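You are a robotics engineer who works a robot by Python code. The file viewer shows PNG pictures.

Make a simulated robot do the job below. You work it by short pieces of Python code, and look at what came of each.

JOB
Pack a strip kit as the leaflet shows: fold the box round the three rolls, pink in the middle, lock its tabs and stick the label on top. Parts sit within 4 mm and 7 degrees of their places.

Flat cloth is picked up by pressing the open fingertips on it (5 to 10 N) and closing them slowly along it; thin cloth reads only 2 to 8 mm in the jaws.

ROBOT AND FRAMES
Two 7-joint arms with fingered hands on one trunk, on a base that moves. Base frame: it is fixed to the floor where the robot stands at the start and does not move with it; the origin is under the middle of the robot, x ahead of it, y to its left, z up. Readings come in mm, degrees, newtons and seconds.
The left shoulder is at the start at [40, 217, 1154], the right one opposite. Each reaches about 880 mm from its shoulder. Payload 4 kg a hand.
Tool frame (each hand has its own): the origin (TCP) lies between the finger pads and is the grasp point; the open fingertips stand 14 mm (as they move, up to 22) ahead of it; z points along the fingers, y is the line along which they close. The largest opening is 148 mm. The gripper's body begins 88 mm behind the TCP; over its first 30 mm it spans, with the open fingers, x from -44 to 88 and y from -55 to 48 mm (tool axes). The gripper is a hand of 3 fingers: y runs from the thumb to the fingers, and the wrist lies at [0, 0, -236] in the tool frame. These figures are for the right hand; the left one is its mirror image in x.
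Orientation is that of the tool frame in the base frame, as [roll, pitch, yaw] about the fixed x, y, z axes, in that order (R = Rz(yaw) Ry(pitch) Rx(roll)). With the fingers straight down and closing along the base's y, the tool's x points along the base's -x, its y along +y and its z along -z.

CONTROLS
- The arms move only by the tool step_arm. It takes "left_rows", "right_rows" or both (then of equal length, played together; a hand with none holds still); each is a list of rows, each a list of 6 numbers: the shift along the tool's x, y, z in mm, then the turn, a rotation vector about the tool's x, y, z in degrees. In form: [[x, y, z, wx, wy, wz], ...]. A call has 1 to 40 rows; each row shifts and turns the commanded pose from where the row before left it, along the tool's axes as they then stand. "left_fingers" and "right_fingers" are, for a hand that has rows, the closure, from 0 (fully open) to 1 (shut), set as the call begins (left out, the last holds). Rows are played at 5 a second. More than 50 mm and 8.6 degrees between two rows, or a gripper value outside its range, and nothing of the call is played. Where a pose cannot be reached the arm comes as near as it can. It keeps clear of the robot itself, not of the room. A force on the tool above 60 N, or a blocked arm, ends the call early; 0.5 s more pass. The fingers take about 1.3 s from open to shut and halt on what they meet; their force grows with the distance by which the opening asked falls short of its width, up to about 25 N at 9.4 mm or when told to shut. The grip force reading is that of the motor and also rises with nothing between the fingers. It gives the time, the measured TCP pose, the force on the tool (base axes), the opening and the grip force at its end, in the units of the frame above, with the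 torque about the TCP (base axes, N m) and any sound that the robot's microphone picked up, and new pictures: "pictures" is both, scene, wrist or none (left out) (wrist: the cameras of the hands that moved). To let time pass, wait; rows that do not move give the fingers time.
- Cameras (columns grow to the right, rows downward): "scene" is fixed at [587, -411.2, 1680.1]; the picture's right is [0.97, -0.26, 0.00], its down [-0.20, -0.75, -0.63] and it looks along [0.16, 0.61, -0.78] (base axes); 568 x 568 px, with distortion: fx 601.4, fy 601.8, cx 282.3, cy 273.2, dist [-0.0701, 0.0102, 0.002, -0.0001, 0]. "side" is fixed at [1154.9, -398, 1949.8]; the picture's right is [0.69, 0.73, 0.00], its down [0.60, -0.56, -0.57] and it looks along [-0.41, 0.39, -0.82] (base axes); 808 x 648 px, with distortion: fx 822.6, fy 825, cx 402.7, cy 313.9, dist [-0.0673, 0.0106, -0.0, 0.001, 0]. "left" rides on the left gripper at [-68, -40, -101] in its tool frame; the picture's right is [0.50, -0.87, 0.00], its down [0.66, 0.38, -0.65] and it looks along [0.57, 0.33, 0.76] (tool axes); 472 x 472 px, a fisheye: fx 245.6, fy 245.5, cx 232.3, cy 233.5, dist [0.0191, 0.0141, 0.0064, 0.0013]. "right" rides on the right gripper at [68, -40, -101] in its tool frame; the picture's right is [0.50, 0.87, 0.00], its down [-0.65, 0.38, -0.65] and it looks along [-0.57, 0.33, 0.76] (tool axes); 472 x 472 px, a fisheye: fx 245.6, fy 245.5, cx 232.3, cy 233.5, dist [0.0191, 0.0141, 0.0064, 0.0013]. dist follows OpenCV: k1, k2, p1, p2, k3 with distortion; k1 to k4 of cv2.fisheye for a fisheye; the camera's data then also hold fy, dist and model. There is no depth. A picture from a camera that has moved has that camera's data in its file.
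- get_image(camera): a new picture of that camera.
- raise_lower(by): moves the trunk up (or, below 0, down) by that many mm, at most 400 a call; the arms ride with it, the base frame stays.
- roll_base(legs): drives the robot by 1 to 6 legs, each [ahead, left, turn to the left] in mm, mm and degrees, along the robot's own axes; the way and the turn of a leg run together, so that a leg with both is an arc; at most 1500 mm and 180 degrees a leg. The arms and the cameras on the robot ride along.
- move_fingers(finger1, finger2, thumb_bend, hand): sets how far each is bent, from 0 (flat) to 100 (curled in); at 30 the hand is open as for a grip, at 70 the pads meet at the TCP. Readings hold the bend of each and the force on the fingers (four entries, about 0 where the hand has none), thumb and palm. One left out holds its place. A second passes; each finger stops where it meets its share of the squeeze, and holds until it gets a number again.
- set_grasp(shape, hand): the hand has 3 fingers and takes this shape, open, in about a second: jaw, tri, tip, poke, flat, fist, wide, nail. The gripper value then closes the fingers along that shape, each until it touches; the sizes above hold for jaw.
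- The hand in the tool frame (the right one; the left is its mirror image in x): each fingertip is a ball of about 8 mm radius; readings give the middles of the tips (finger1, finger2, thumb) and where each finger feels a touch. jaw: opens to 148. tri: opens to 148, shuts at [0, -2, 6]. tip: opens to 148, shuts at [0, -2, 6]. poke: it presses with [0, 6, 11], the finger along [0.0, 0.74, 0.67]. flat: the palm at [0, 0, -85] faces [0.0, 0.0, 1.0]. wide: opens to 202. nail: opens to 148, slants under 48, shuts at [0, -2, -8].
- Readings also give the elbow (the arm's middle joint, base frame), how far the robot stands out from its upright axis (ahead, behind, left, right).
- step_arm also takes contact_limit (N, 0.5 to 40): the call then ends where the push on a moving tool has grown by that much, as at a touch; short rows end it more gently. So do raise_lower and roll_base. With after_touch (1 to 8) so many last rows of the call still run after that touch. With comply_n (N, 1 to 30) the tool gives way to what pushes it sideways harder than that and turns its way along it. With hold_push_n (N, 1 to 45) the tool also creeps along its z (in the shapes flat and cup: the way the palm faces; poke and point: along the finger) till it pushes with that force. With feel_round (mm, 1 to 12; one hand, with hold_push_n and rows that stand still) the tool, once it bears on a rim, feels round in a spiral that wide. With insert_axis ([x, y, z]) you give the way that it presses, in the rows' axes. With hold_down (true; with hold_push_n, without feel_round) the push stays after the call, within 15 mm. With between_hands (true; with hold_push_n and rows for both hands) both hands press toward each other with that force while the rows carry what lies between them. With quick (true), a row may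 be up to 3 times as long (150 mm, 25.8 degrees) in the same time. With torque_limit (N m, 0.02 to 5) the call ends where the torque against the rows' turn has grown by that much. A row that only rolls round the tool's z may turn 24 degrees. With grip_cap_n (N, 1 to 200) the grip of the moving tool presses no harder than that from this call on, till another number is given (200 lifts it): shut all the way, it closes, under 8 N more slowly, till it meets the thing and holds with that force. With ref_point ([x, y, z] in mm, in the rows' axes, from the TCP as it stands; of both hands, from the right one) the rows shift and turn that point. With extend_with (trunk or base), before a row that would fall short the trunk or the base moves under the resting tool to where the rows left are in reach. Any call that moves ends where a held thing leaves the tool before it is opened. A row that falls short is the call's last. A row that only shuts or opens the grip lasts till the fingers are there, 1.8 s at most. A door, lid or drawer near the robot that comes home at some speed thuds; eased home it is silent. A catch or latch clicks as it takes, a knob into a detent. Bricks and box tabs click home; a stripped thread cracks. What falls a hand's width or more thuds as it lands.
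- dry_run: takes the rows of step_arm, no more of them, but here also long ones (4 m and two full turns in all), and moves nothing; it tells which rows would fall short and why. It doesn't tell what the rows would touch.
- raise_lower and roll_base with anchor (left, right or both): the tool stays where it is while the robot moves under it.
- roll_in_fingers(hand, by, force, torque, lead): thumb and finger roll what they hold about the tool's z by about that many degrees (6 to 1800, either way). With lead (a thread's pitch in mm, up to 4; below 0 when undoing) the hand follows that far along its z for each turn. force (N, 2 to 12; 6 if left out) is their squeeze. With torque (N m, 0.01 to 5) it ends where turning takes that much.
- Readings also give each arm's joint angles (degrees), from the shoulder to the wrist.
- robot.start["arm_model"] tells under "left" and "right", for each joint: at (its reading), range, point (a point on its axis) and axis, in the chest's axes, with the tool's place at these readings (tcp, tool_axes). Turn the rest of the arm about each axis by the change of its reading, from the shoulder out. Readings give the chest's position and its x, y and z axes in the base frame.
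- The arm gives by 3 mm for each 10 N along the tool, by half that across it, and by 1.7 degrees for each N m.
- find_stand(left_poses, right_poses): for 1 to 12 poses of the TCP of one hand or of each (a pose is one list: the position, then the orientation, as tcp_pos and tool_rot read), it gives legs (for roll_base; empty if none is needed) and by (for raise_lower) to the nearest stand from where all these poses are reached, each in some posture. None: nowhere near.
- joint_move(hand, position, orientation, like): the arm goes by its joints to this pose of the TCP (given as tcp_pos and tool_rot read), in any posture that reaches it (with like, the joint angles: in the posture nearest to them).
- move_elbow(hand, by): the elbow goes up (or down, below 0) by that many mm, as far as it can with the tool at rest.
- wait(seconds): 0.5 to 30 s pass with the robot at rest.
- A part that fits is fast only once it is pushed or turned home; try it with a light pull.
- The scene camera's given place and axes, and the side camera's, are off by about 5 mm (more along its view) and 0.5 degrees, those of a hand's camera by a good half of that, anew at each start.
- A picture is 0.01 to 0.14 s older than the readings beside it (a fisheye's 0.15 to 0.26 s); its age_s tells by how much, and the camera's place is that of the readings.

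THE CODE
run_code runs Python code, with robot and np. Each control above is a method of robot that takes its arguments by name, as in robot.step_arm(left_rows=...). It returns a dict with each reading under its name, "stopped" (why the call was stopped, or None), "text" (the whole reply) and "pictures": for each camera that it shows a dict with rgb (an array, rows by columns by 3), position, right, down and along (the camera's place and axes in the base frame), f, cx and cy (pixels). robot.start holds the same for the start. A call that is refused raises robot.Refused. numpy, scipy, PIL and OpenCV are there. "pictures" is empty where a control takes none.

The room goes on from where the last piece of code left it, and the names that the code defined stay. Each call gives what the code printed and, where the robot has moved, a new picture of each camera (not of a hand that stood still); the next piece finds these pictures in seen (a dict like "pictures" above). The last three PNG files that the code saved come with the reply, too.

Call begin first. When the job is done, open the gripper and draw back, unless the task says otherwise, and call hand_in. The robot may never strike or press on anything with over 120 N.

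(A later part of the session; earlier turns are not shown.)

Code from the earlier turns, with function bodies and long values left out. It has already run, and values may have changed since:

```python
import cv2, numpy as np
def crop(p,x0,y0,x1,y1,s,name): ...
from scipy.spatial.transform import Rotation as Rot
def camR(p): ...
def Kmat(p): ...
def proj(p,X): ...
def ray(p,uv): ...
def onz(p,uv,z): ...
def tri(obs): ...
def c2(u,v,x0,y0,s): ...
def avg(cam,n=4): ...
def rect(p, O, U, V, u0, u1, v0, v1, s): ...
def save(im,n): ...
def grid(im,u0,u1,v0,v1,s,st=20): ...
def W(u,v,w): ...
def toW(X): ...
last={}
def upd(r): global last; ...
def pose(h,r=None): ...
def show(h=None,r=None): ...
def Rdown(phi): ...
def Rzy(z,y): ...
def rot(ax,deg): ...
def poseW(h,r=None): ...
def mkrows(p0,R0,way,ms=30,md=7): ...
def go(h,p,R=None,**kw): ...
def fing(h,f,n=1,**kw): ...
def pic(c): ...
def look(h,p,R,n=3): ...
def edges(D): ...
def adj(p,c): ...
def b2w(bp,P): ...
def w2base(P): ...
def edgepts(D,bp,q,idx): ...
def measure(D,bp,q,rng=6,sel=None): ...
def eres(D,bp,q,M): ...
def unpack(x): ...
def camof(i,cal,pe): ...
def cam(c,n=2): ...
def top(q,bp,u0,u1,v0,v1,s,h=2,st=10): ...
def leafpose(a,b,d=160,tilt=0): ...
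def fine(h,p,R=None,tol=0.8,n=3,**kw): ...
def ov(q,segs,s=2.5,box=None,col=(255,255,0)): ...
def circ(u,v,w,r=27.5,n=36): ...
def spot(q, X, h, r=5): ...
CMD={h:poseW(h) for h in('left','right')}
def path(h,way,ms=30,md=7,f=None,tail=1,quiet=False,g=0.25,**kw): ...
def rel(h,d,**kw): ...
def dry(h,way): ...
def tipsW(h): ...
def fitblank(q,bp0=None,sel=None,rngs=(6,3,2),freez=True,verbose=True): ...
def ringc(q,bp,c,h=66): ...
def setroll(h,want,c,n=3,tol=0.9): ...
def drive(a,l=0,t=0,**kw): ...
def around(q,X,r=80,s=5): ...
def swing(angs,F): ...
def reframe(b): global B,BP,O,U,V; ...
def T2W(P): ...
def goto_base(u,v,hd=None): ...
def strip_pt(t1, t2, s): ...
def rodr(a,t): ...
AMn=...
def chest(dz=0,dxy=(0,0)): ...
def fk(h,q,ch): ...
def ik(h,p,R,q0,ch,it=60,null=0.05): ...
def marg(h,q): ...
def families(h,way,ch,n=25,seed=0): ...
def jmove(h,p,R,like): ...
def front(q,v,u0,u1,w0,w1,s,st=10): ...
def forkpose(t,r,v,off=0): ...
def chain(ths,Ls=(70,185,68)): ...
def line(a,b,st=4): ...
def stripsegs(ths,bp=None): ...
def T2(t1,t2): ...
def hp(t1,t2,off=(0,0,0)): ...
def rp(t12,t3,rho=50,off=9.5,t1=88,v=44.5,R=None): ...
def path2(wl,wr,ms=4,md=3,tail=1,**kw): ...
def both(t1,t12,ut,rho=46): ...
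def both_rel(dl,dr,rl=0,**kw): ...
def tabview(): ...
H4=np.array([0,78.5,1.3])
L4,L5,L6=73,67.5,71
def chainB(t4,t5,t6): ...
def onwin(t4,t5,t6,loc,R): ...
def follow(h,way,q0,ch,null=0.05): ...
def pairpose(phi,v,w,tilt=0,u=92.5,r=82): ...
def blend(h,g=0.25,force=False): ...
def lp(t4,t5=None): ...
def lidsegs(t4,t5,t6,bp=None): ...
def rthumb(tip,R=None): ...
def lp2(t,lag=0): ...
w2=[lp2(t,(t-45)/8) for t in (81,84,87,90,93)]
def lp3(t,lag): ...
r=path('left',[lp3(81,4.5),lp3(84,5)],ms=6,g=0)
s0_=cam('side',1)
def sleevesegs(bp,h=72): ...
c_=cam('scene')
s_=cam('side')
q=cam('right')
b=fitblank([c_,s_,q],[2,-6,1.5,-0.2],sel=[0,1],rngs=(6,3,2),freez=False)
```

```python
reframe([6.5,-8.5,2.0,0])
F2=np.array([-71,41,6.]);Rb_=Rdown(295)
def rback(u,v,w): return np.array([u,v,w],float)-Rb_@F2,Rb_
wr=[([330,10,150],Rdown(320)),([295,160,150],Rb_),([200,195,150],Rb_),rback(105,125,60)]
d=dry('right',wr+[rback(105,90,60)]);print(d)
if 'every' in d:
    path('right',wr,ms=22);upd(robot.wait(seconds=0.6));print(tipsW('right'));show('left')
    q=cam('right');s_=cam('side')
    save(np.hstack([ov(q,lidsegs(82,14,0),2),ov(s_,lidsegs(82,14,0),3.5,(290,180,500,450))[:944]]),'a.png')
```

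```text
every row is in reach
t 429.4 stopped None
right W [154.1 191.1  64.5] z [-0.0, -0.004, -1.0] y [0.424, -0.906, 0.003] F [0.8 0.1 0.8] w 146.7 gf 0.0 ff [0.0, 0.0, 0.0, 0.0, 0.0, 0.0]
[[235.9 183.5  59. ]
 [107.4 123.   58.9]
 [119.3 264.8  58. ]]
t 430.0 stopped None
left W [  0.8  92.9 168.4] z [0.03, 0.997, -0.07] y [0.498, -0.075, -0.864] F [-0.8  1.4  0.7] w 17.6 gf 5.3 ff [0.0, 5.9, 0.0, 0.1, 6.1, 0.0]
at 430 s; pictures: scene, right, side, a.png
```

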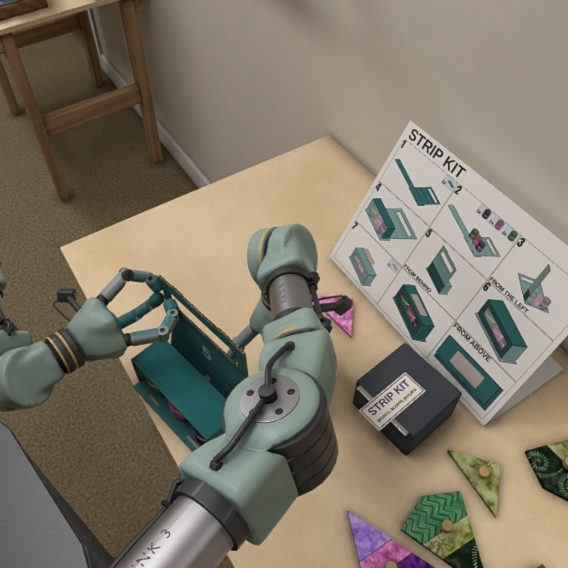

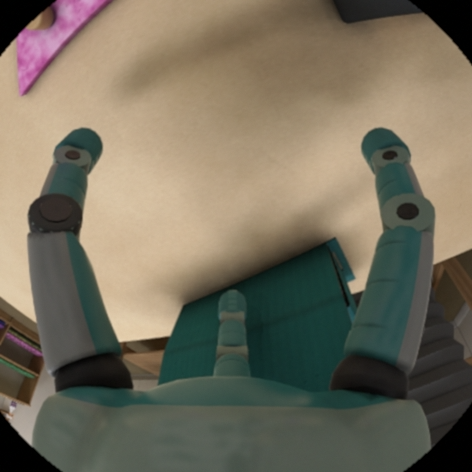

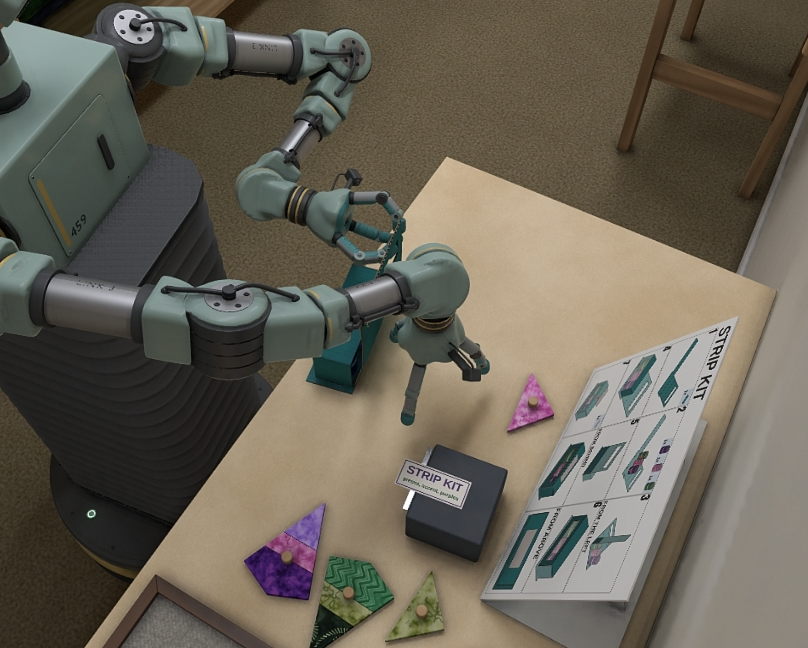

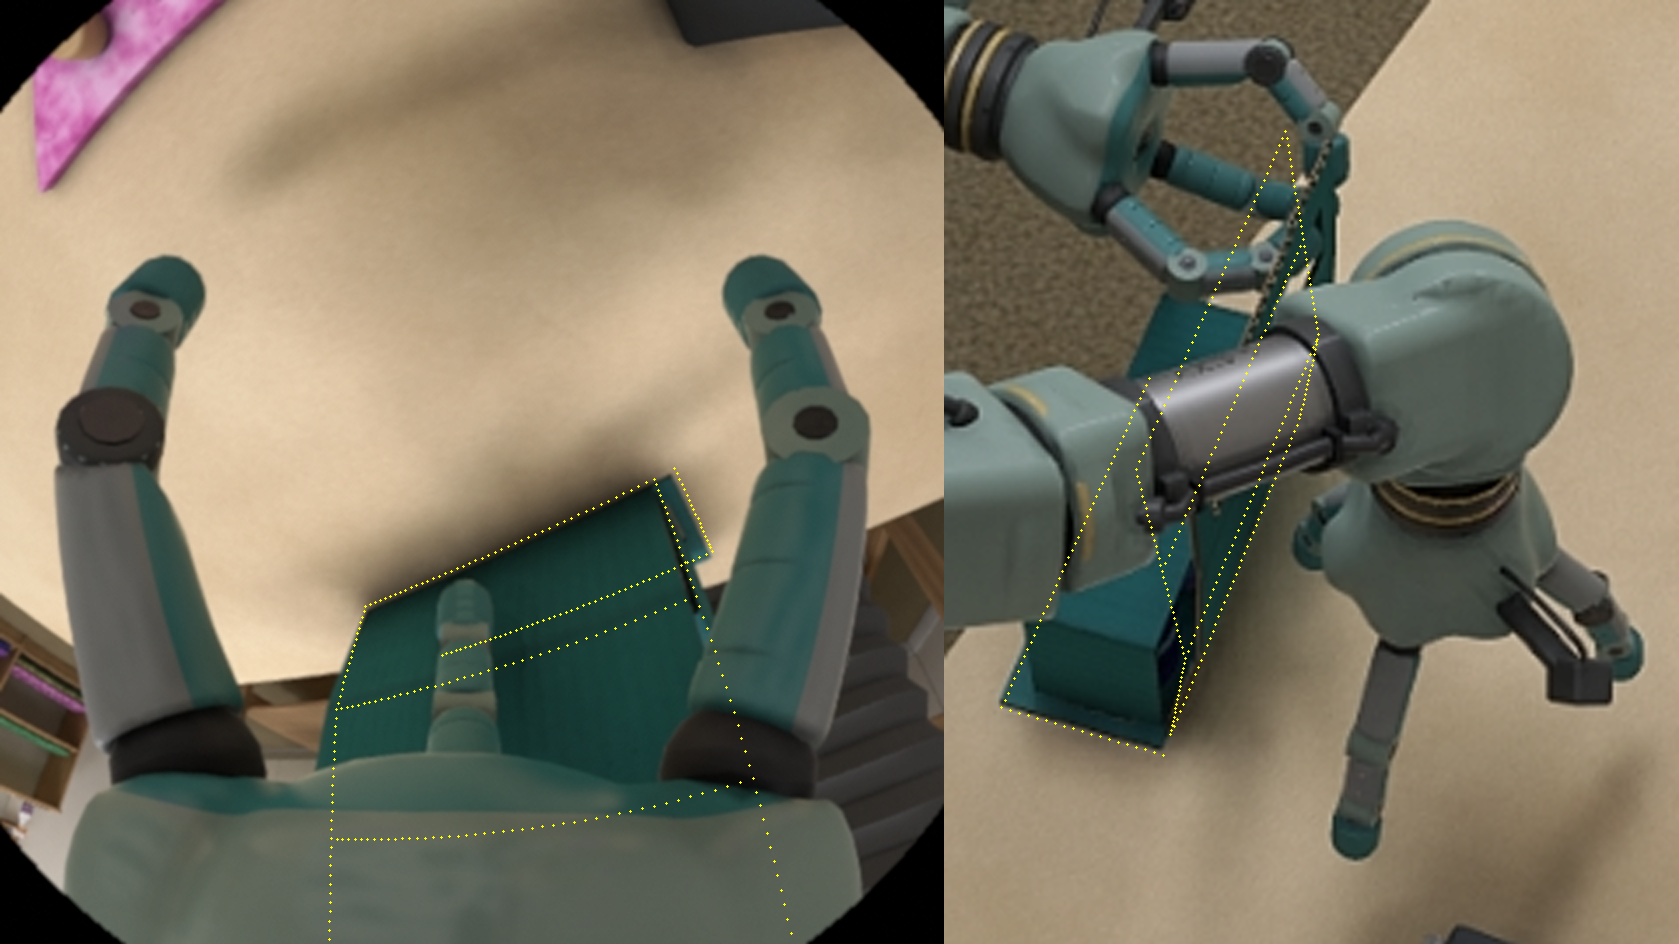

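```python
go('right',*rback(100,110,60),ms=5,quiet=True,g=0)
for v in np.arange(108,95,-2):
    r=go('right',*rback(100,v,60),quiet=True,g=0)
    print(v,r['right_finger forces'],r['left_finger forces'],tipsW('right')[1])
    if r['right_finger forces'][1]>0.25: break
s_=cam('side');q=cam('right')
save(np.hstack([ov(q,lidsegs(78,12,0),2),ov(s_,lidsegs(78,12,0),3.5,(290,180,500,450))[:944]]),'a.png')
```

```text
108 [0.0, 0.1, 0.0, 0.1, 0.1, 0.0] [0.1, 5.8, 0.1, 0.0, 6.3, 0.0] [102.3 107.2  59.9]
106 [0.0, 0.0, 0.1, 0.0, 0.1, 0.1] [0.0, 5.7, 0.0, 0.1, 6.1, 0.0] [102.5 104.3  60.1]
104 [0.0, 0.0, 0.0, 0.1, 0.0, 0.0] [0.1, 5.9, 0.0, 0.1, 5.9, 0.1] [101.6 102.9  58. ]
102 [0.0, 0.1, 0.0, 0.1, 0.0, 0.0] [0.0, 5.9, 0.0, 0.0, 6.0, 0.0] [102.4 102.   58.9]
100 [0.0, 0.5, 0.0, 0.0, 0.0, 0.0] [0.0, 5.9, 0.0, 0.0, 6.3, 0.0] [102.2  98.9  60. ]
at 434 s; pictures: scene, right, side, a.png
```

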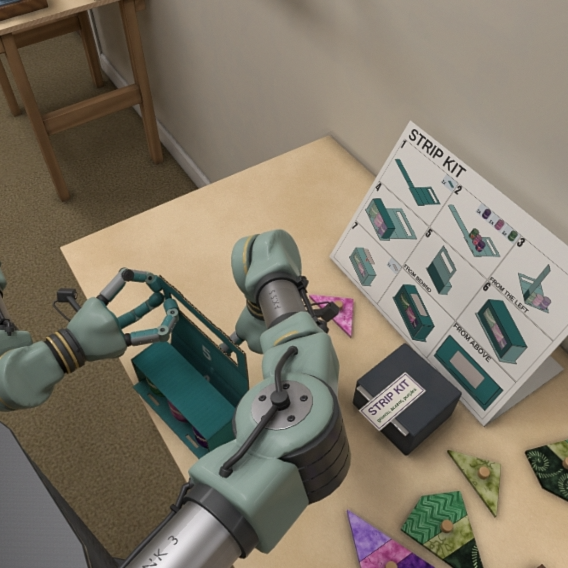

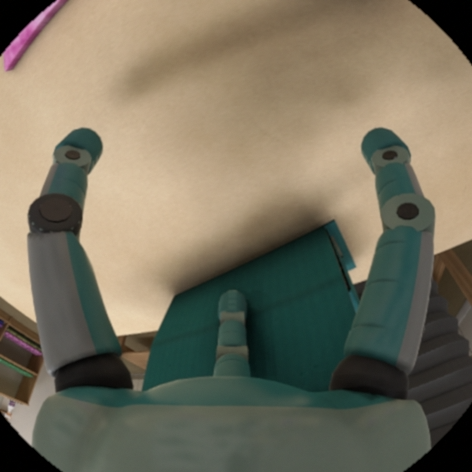

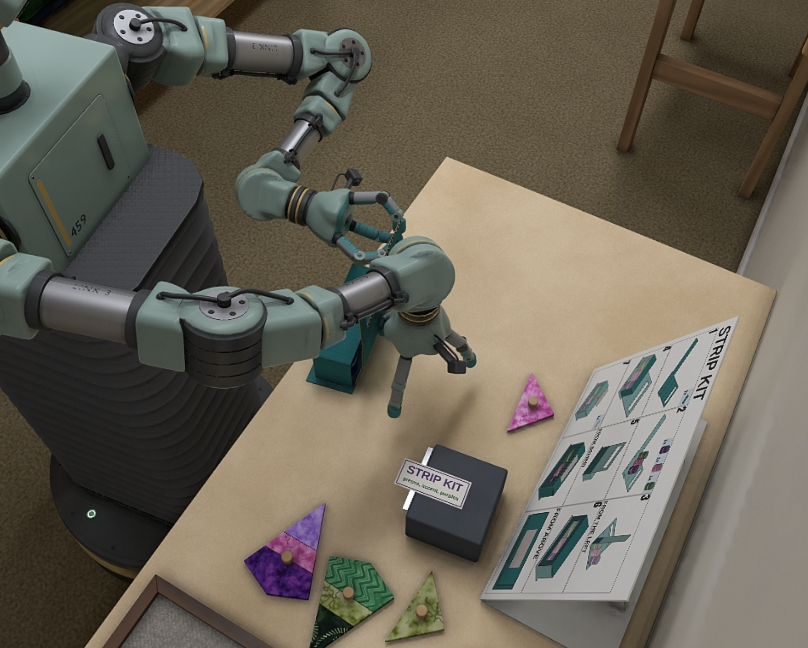

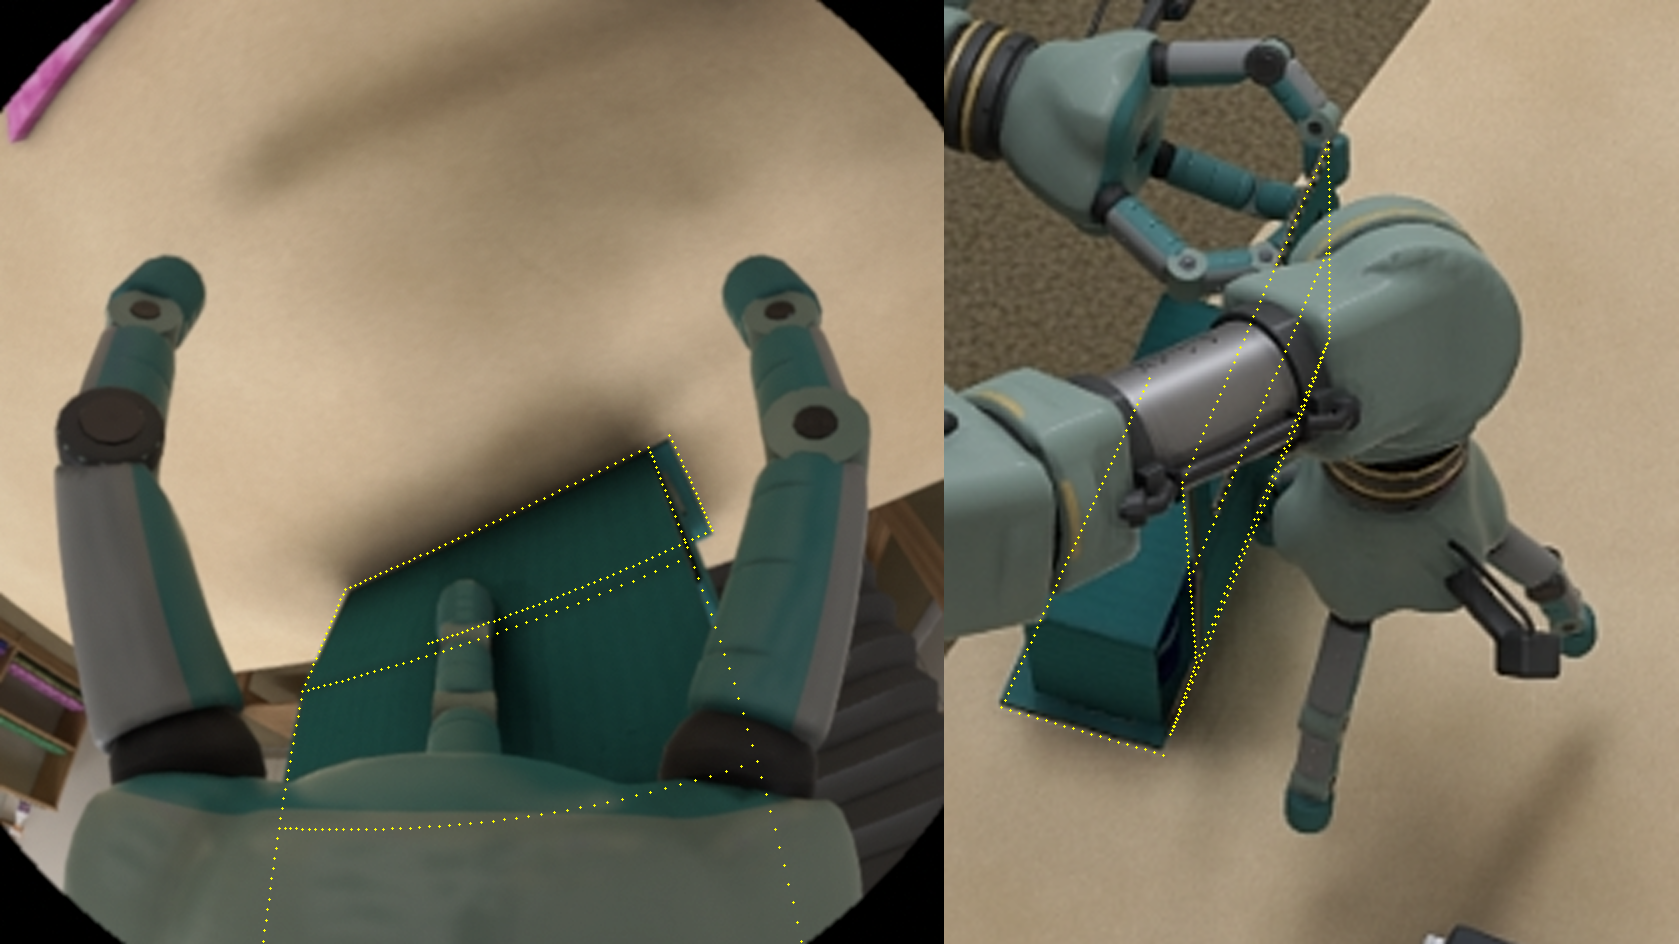

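```python
blend('left',0.5)
rel('left',[0,10,-1.5],ms=2.5,g=0);print(last['right_finger forces'])
fing('left',0.72,n=3);show()
rel('left',[0,-14,3],ms=4,g=0,quiet=True)
way=[(CMD['left'][0]+[-90,-5,10],None)];print(dry('left',way))
path('left',way,ms=10);show('right')
s_=cam('side');q=cam('right')
save(np.hstack([ov(q,lidsegs(78,4,0),2),ov(s_,lidsegs(78,4,0),3.5,(290,180,500,450))[:944]]),'a.png')
```

```text
t 434.7 stopped stopped in row 3 (left hand): the held thing left the tool; the commanded pose is now the measured one
left W [ -2.2  95.  167.2] z [0.029, 0.997, -0.07] y [0.496, -0.075, -0.865] F [0.2 0.1 0.5] w 11.3 gf 5.3 ff [0.1, 0.1, 0.0, 0.1, 0.0, 0.0]
[0.1, 0.5, 0.0, 0.0, 0.1, 0.1]
t 436.0 stopped None
left W [ -2.2  95.1 167.1] z [0.029, 0.997, -0.07] y [0.496, -0.075, -0.865] F [0.6 0.4 0.6] w 40.3 gf 0.0 ff [0.0, 0.0, 0.0, 0.1, 0.1, 0.1]
right W [149.  166.7  65.7] z [-0.0, -0.004, -1.0] y [0.423, -0.906, 0.003] F [ 0.4 -0.1 -0.6] w 147.1 gf 0.0 ff [0.0, 0.2, 0.1, 0.1, 0.0, 0.1]
every row is in reach
t 439.7 stopped None
left W [-92.4  76.4 180.6] z [0.029, 0.997, -0.07] y [0.496, -0.075, -0.865] F [-0.   0.6 -0.1] w 40.2 gf 0.0 ff [0.1, 0.1, 0.0, 0.0, 0.1, 0.0]
t 439.7 stopped None
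right W [149.1 166.8  65.7] z [-0.0, -0.004, -1.0] y [0.424, -0.906, 0.003] F [-0.4  0.3 -0.5] w 147.1 gf 0.1 ff [0.1, 0.2, 0.0, 0.0, 0.0, 0.0]
at 440 s; pictures: scene, left, side, a.png
```

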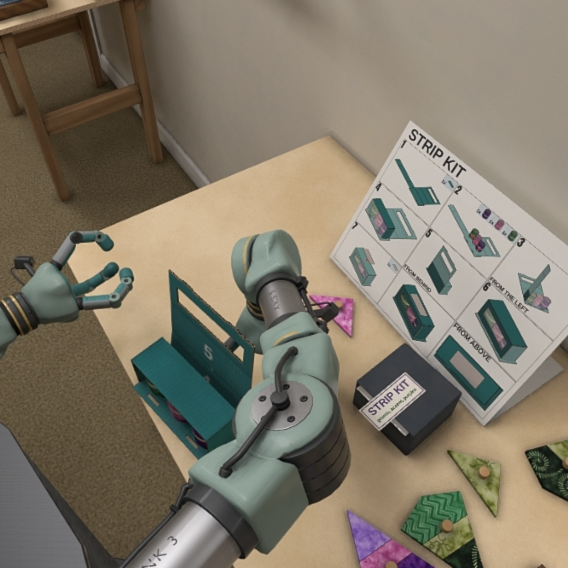

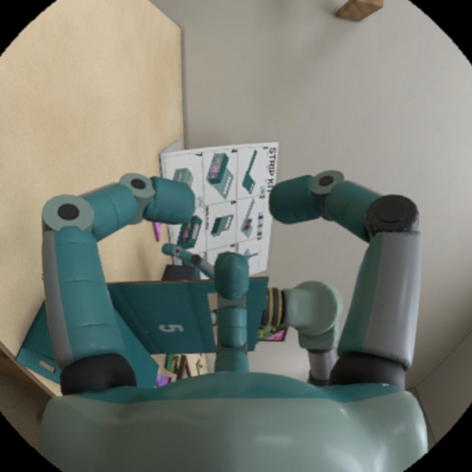

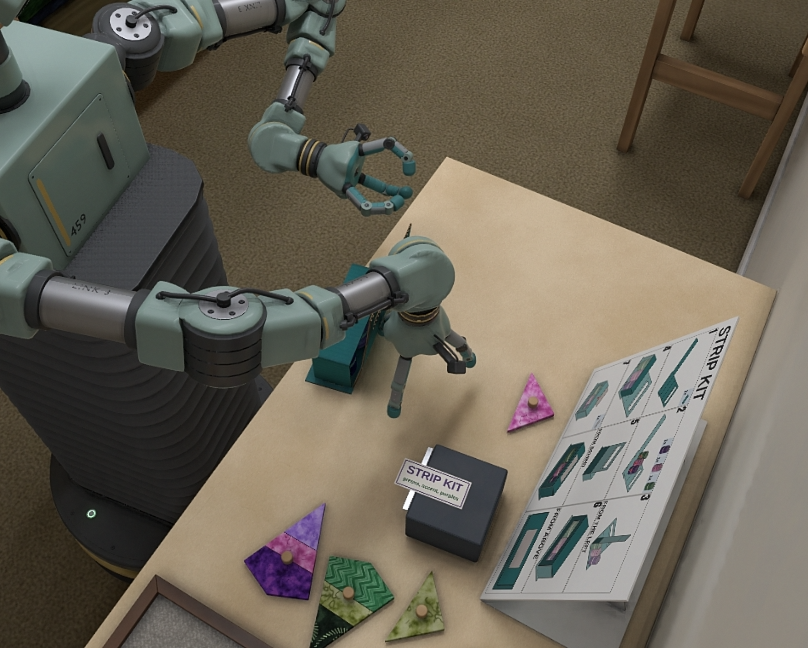

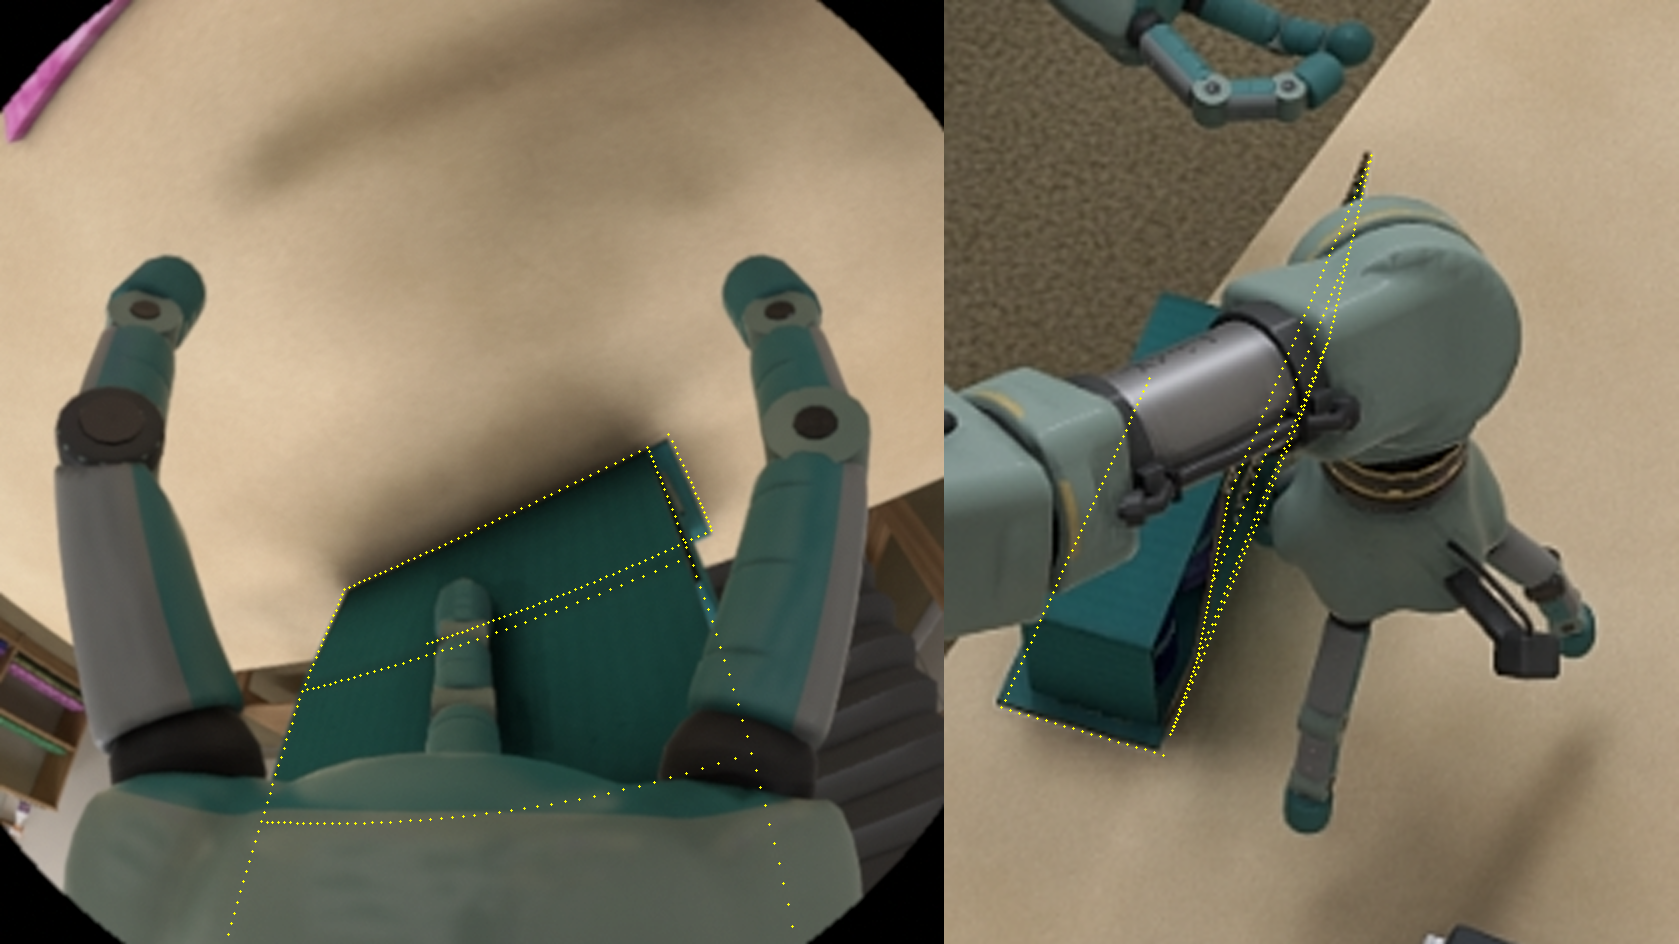

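```python
Rw=Rdown(330);FW=np.array([71,41,6.]);print(Rw@FW)
def wp(t4,t5,t6,rho,off=10.5,u=80,dv=0,dw=0):
    tip,_=onwin(t4,t5,t6,[u,rho,-off],np.eye(3));return tip+np.array([0,dv,dw])-Rw@FW,Rw
pre=[([-150,90,230],rot([1,0,0],50)@Rdown(310)),([-130,80,270],Rw)]
w0=[([9,90,270],Rw),wp(78,4,0,66,off=18)]
wrapw=[wp(90,15,2,66),wp(90,45,6,62),wp(90,90,10,56),wp(90,90,30,60),wp(90,90,60,66),wp(90,86,90,62),wp(90,90,90,62)]
print([w[0] for w in w0+wrapw])
print(dry('left',pre),'|',dry('left',pre+w0+wrapw))
if 'every' in dry('left',pre):
    path('left',pre,ms=20,md=5);upd(robot.set_grasp(shape='jaw',hand='left'));fing('left',0.0,n=3,grip_cap_n=200);print(last['left_fingertips'],last['left_joint angles']);show()
```

```text
[71. 41. -6.]
[[9, 90, 270], array([  9. ,  89.1, 208.4]), array([  9. ,  10.8, 211.7]), array([  9. , -51.8, 175.2]), array([  9. , -87. ,  80.9]), array([  9. , -87.2,  59.4]), array([  9. , -72.1,  28.4]), array([  9. , -44.6,  23.9]), array([  9. , -40.5,  18.3])]
left hand would fall short: row 1, 2, 3 (row 1: joint 4 at its end (1 is at the shoulder); short by 70.0 mm and 34.0 degrees; another posture of the arm reaches the last pose; with extend_with the robot looks for a place from which the rows are in reach) | left hand would fall short: row 1, 2, 3, 4, 5, 6, 7, 8, 9, 10, 11, 12 (row 1: joint 4 at its end (1 is at the shoulder); short by 70.0 mm and 34.0 degrees; another posture of the arm reaches the last pose; with extend_with the robot looks for a place from which the rows are in reach)
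at 440 s; pictures: scene, side
```

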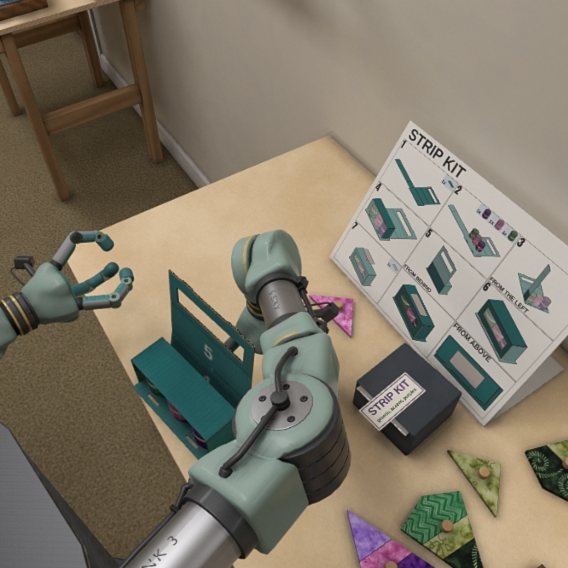

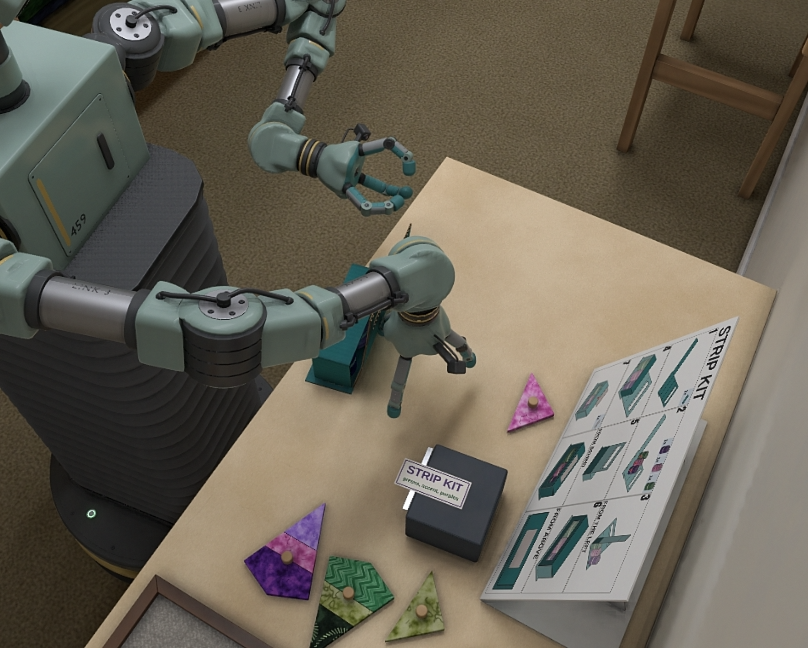

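```python
print(H4,L4,L5,L6,F2,FW)
for p,R in wrapw: print(p)
save(cam('scene')['rgb'],'a.png');save(cam('side')['rgb'],'b.png');save(cam('left',1)['rgb'],'c.png')
show()
print(last['left_joint angles'],last['right_joint angles'])
```

```text
[ 0.  78.5  1.3] 73 67.5 71 [-71.  41.   6.] [71. 41.  6.]
[  9.   10.8 211.7]
[  9.  -51.8 175.2]
[  9.  -87.   80.9]
[  9.  -87.2  59.4]
[  9.  -72.1  28.4]
[  9.  -44.6  23.9]
[  9.  -40.5  18.3]
t 439.7 stopped None
left W [-92.4  76.4 180.6] z [0.029, 0.997, -0.07] y [0.496, -0.075, -0.865] F [-0.   0.6 -0.1] w 40.2 gf 0.0 ff [0.1, 0.1, 0.0, 0.0, 0.1, 0.0]
right W [149.1 166.8  65.7] z [-0.0, -0.004, -1.0] y [0.424, -0.906, 0.003] F [-0.4  0.3 -0.5] w 147.1 gf 0.1 ff [0.1, 0.2, 0.0, 0.0, 0.0, 0.0]
[64.0, 66.7, -115.9, 142.4, -12.6, -104.3, -8.9] [89.1, -3.2, -109.2, 59.0, -106.0, 86.9, 8.2]
at 440 s; pictures: a.png, b.png, c.png
```

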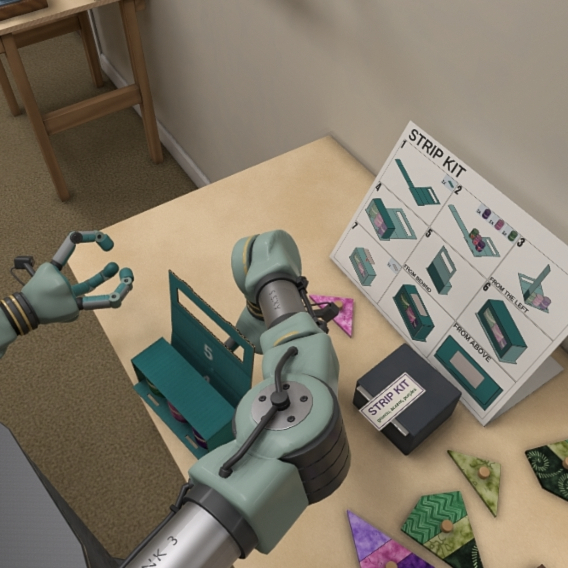

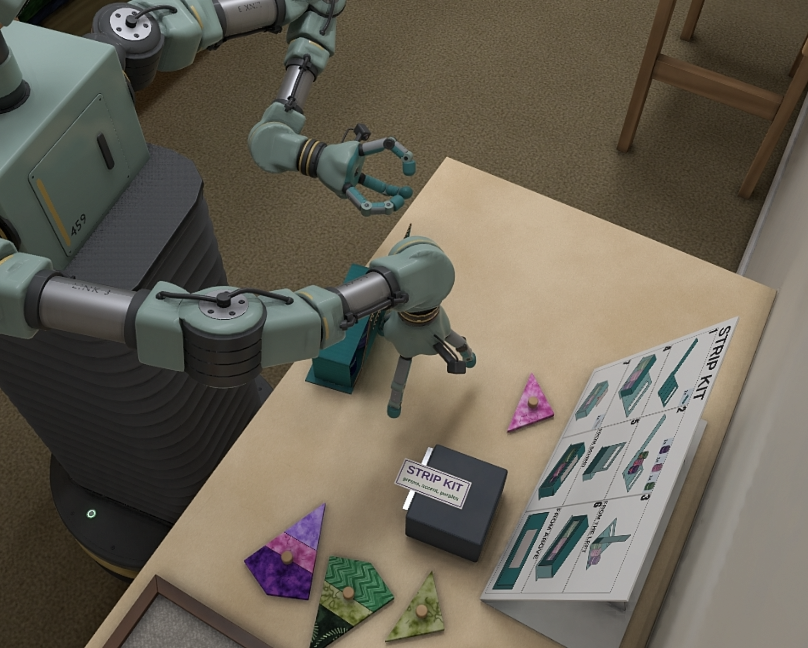

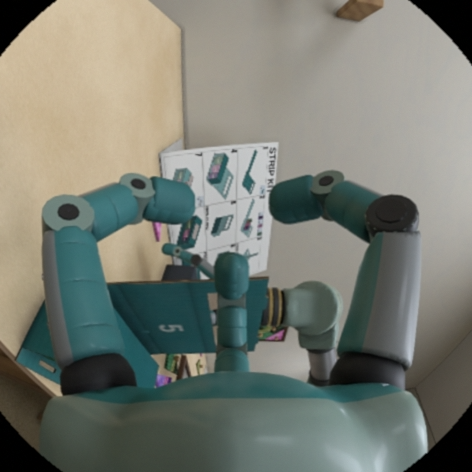

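```python
R0=CMD['left'][1]
rv=Rot.from_matrix(R0.T@Rw).as_rotvec();print(np.degrees(np.linalg.norm(rv)))
def slerp(Ra,Rb,t): return Ra@Rot.from_rotvec(t*Rot.from_matrix(Ra.T@Rb).as_rotvec()).as_matrix()
pre=[([-170,170,200],R0),([-200,190,220],slerp(R0,Rw,.33)),([-200,170,240],slerp(R0,Rw,.66)),([-170,120,270],Rw)]
print(dry('left',pre))
print(dry('left',pre+w0+wrapw))
ch=chest();m,Q=follow('left',[(p,R) for p,R in pre+w0+wrapw],last['left_joint angles'],ch);print(m);print(np.round(Q))
print(AMn['left']['rng'])
```

```text
90.61559253379149
every row is in reach
every row is in reach
1.4597977348215068
[[  66.   74. -101.  124.  -18.  -68.  -16.]
 [  82.   75.  -91.  122.   47.  -67.  -50.]
 [  95.   67.  -87.  108.   99.  -95.  -55.]
 [ 109.   56.  -99.   90.  142. -120.  -42.]
 [ 111.   39. -100.  103.  142. -110.  -20.]
 [ 102.   40.  -98.  106.  132. -106.  -20.]
 [ 106.   45. -100.  123.  132. -103.   -8.]
 [ 102.   46. -101.  138.  124.  -99.    3.]
 [  84.   46. -103.  143.  104. -100.   11.]
 [  78.   46. -101.  141.  101. -102.   11.]
 [  71.   46.  -98.  136.   97. -102.    6.]
 [  70.   46.  -95.  130.   98. -101.    0.]
 [  69.   46.  -94.  129.   98. -102.   -1.]]
[[ -66.  170.]
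 [ -23.  147.]
 [-147.  147.]
 [   2.  144.]
 [-164.  164.]
 [-164.  164.]
 [-172.  172.]]
at 440 s; pictures: scene, side
```

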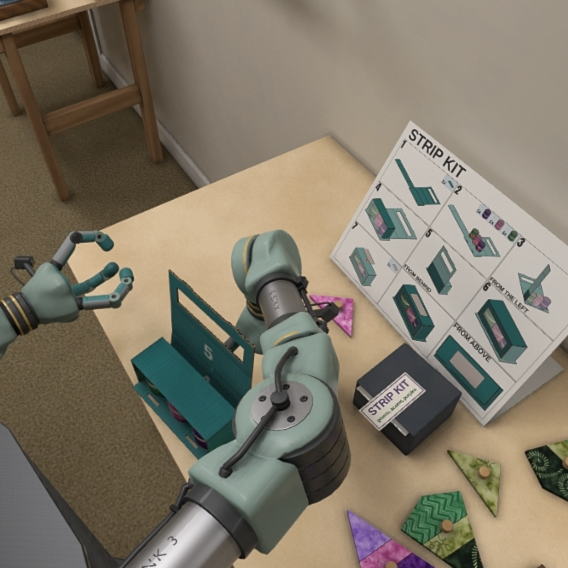

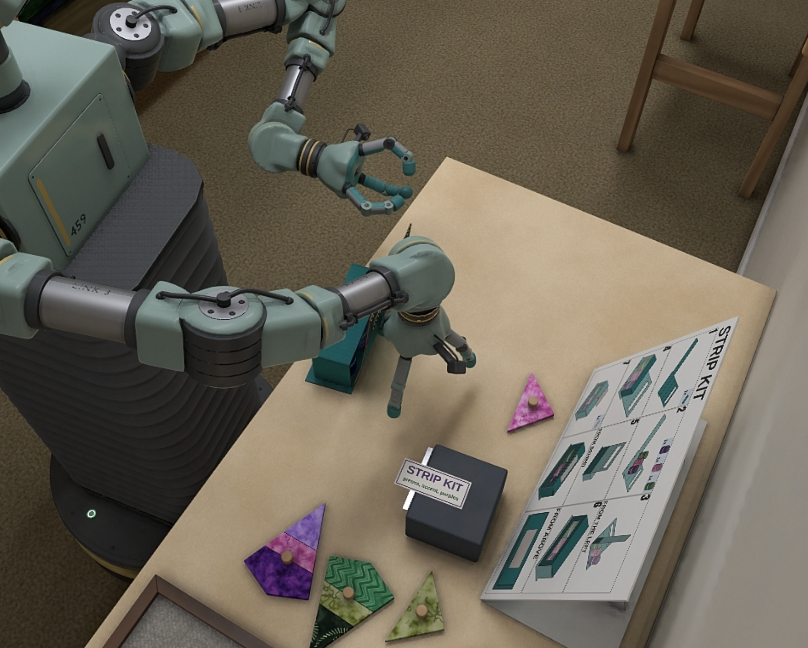

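```python
path('left',pre,ms=30,md=6)
upd(robot.set_grasp(shape='jaw',hand='left'))
fing('left',0,3,grip_cap_n=200);show()
print(last['left_joint angles']);print(tipsW('left'));print(tipsW('right'))
print(dry('left',w0+wrapw))
print({k:v for k,v in last.items() if 'elbow' in k or 'stand' in k or 'chest' in k})
```

```text
t 444.4 stopped None
left W [-168.6  122.1  269.3] z [-0.0, 0.0, -1.0] y [0.867, -0.499, -0.0] F [0.  0.2 0.1] w 40.2 gf 0.0 ff [0.0, 0.0, 0.0, 0.0, 0.1, 0.0]
t 446.0 stopped None
left W [-168.6  122.1  269.1] z [-0.0, 0.0, -1.0] y [0.866, -0.5, -0.0] F [-0.5  0.3  0.8] w 147.9 gf 0.2 ff [0.0, 0.0, 0.1, 0.1, 0.1, 0.0]
right W [149.  166.9  65.7] z [-0.0, -0.004, -1.0] y [0.424, -0.906, 0.003] F [0.5 1.  0.3] w 146.9 gf 0.1 ff [0.0, 0.1, 0.1, 0.0, 0.0, 0.0]
[124.9, 52.9, -123.0, 92.3, 142.0, -103.1, -52.7]
[[-168.6   39.4  263. ]
 [ -97.7  162.6  262.1]
 [-240.   162.8  263.3]]
[[230.8 159.3  60.1]
 [101.9  99.1  60.6]
 [114.2 240.6  59.1]]
every row is in reach
{'left_elbow': [215.3, 315.1, 1322.1], 'right_elbow': [650.4, -207.9, 1178.8], 'stands out': [656.0, 276.0, 573.0, 276.0], 'chest position': [219.3, -231.1, 1195.1], 'chest axes': [[0.895, 0.4461, -0.0049], [-0.4461, 0.895, -0.002], [0.0035, 0.004, 1.0]]}
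at 446 s; pictures: scene, left, side
```

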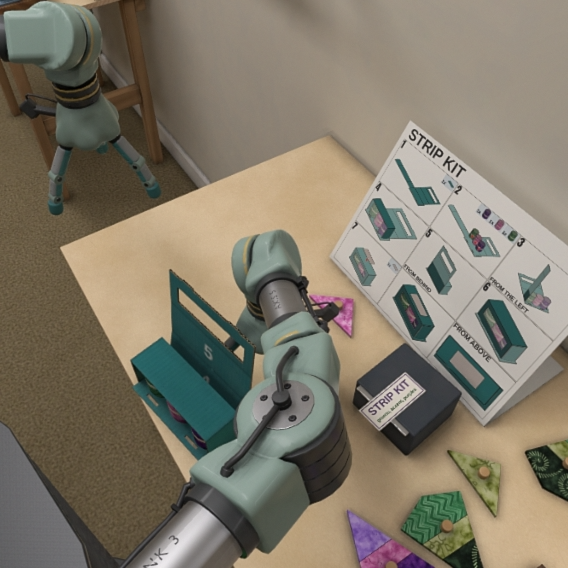

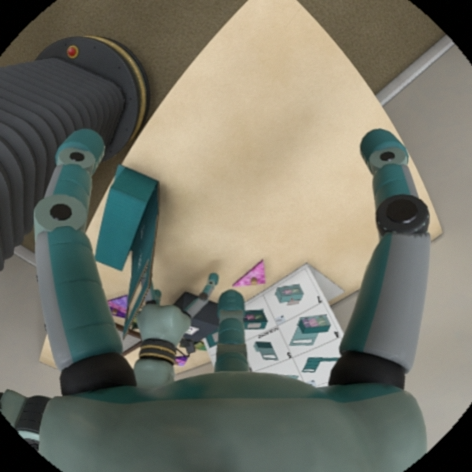

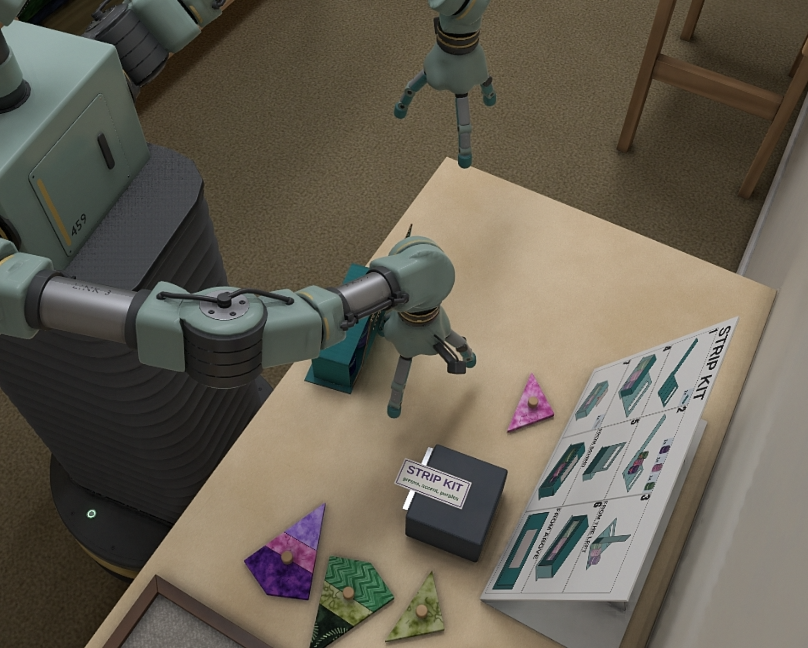

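```python
ql=cam('left',1);qs=cam('scene')
Z0=np.zeros(4)
a=ov(ql,lidsegs(78,4,0)+sleevesegs(Z0),4,(60,130,260,370));b=ov(qs,lidsegs(78,4,0)+sleevesegs(Z0),4,(100,250,300,490))
save(np.hstack([a,b]),'a.png')
go('left',[-40,100,270],Rw,ms=20)
go('left',[5,90,262],Rw,ms=10,contact_limit=3)
print(tipsW('left'))
```

```text
t 447.9 stopped None
left W [-39.  100.5 269.6] z [-0.002, 0.001, -1.0] y [0.866, -0.5, -0.002] F [0.1 0.2 0.9] w 147.9 gf 0.0 ff [0.0, 0.0, 0.1, 0.1, 0.1, 0.1]
t 450.2 stopped None
left W [  4.   89.1 261. ] z [0.001, 0.002, -1.0] y [0.867, -0.499, -0.0] F [ 0.5 -0.1  0.5] w 147.9 gf 0.0 ff [0.0, 0.0, 0.0, 0.1, 0.0, 0.1]
[[  4.2   6.4 254.8]
 [ 75.  129.8 254.1]
 [-67.4 129.8 255.2]]
at 450 s; pictures: scene, left, side, a.png
```

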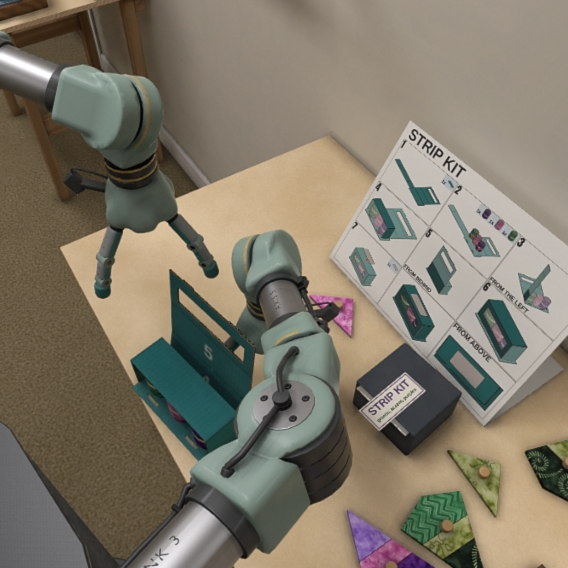

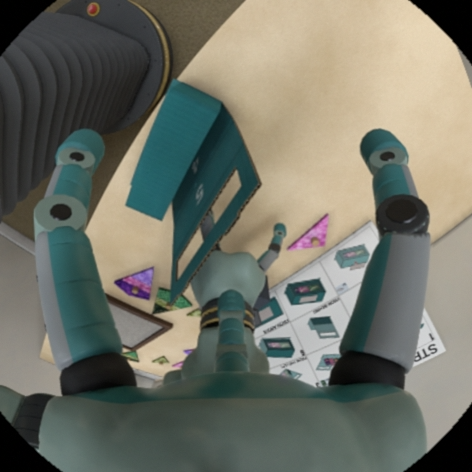

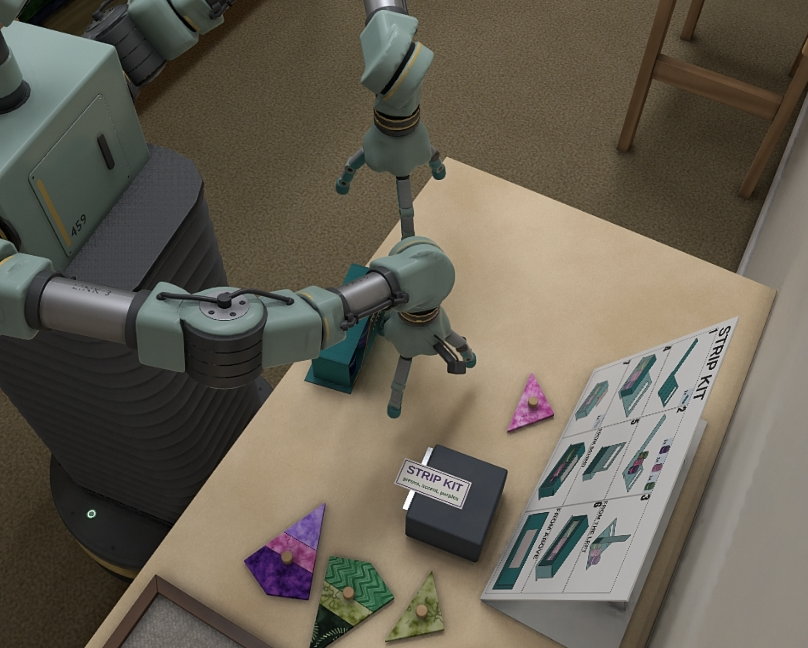

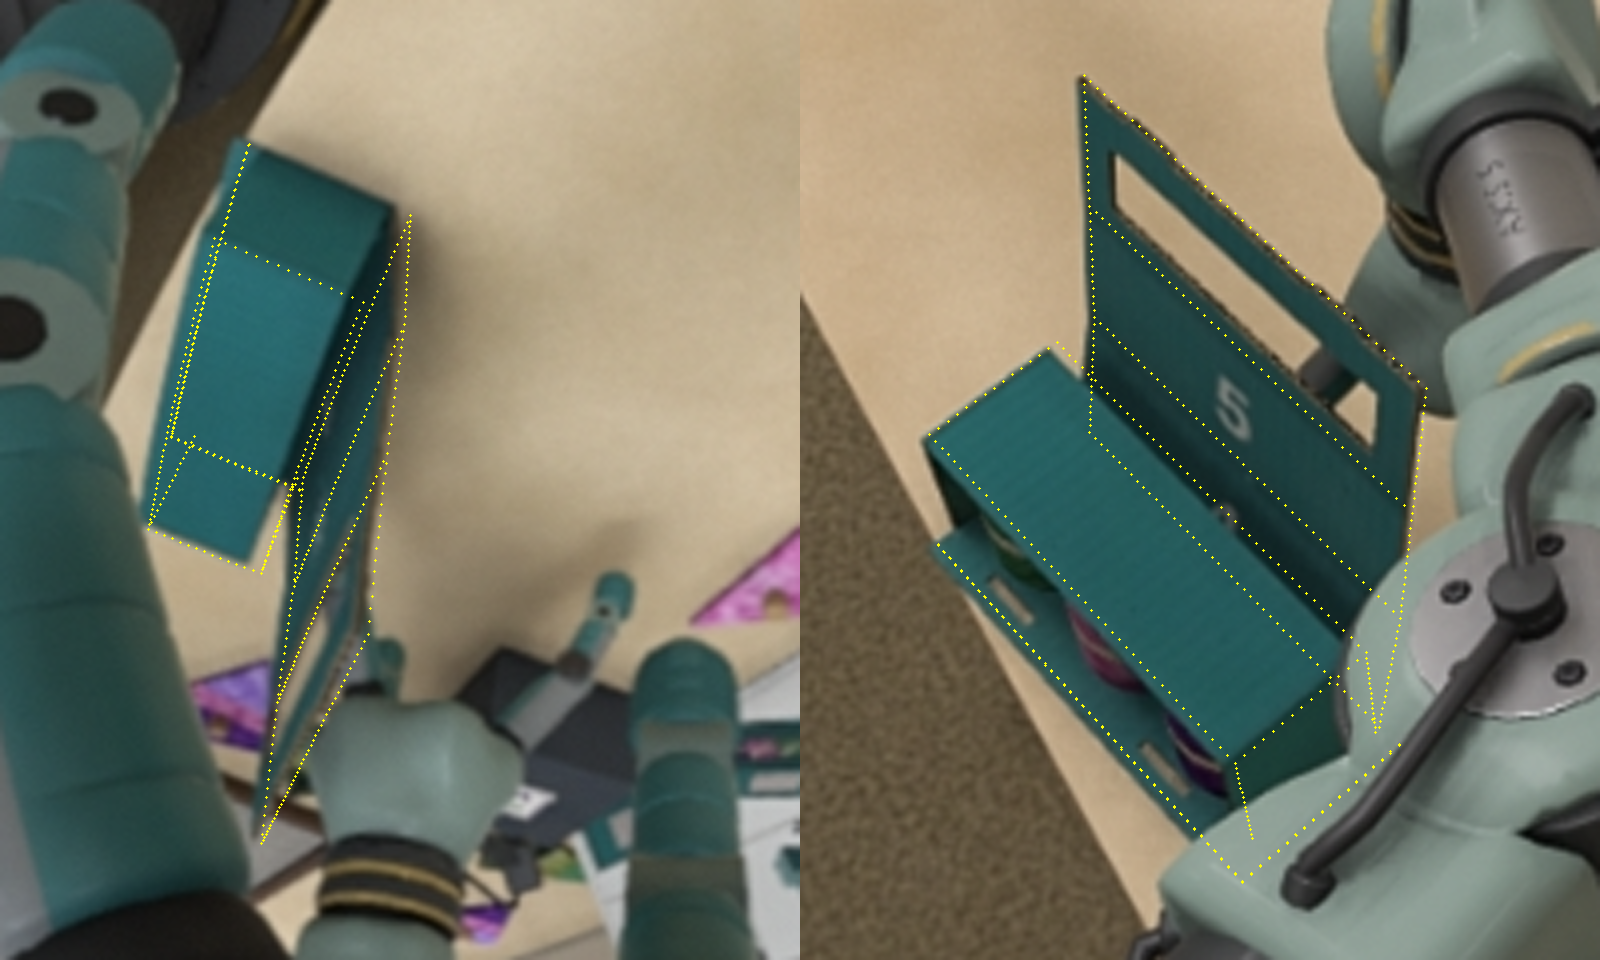

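```python
def unz(x,y,s,box): return ((x+.5)/s-.5+box[0],(y+.5)/s-.5+box[1])
bs=(100,250);bl=(60,130)
for nm,(x,y),z in [('tFL',(122,440),73),('tBL',(248,348),73),('tFR',(430,760),73),('bFL',(130,545),2),('lid TL',(281,77),210),('lidTR',(624,392),210)]:
    print(nm,toW(onz(qs,unz(x,y,4,bs),800+z)))
for nm,(x,y),z in [('tFR',(143,522),73),('tBR',(248,565),73),('bFL',(235,140),2),('bBL',(393,205),2)]:
    print(nm,toW(onz(ql,unz(x,y,4,bl),800+z)))
X,r=tri([(qs,unz(430,760,4,bs)),(ql,unz(143,522,4,bl))]);print(toW(X),r)
ql2=cam('left',1)
save(ov(ql2,lidsegs(78,4,0)+sleevesegs(Z0),4,(90,60,300,320)),'a.png')
```

```text
tFL [-0.5  9.5 73. ]
tBL [-0.7 71.  73. ]
tFR [184.6  12.6  73. ]
bFL [-1.9 -2.5  2. ]
lid TL [  0.1 111.7 210. ]
lidTR [185.6 111.4 210. ]
tFR [181.2  10.3  73. ]
tBR [181.9  68.2  73. ]
bFL [ 0.2 -6.3  2. ]
bBL [-1.8 69.9  2. ]
[183.7  11.4  71.7] [array([-1. ,  0.5]), array([0.6, 0.4])]
at 450 s; pictures: a.png
```

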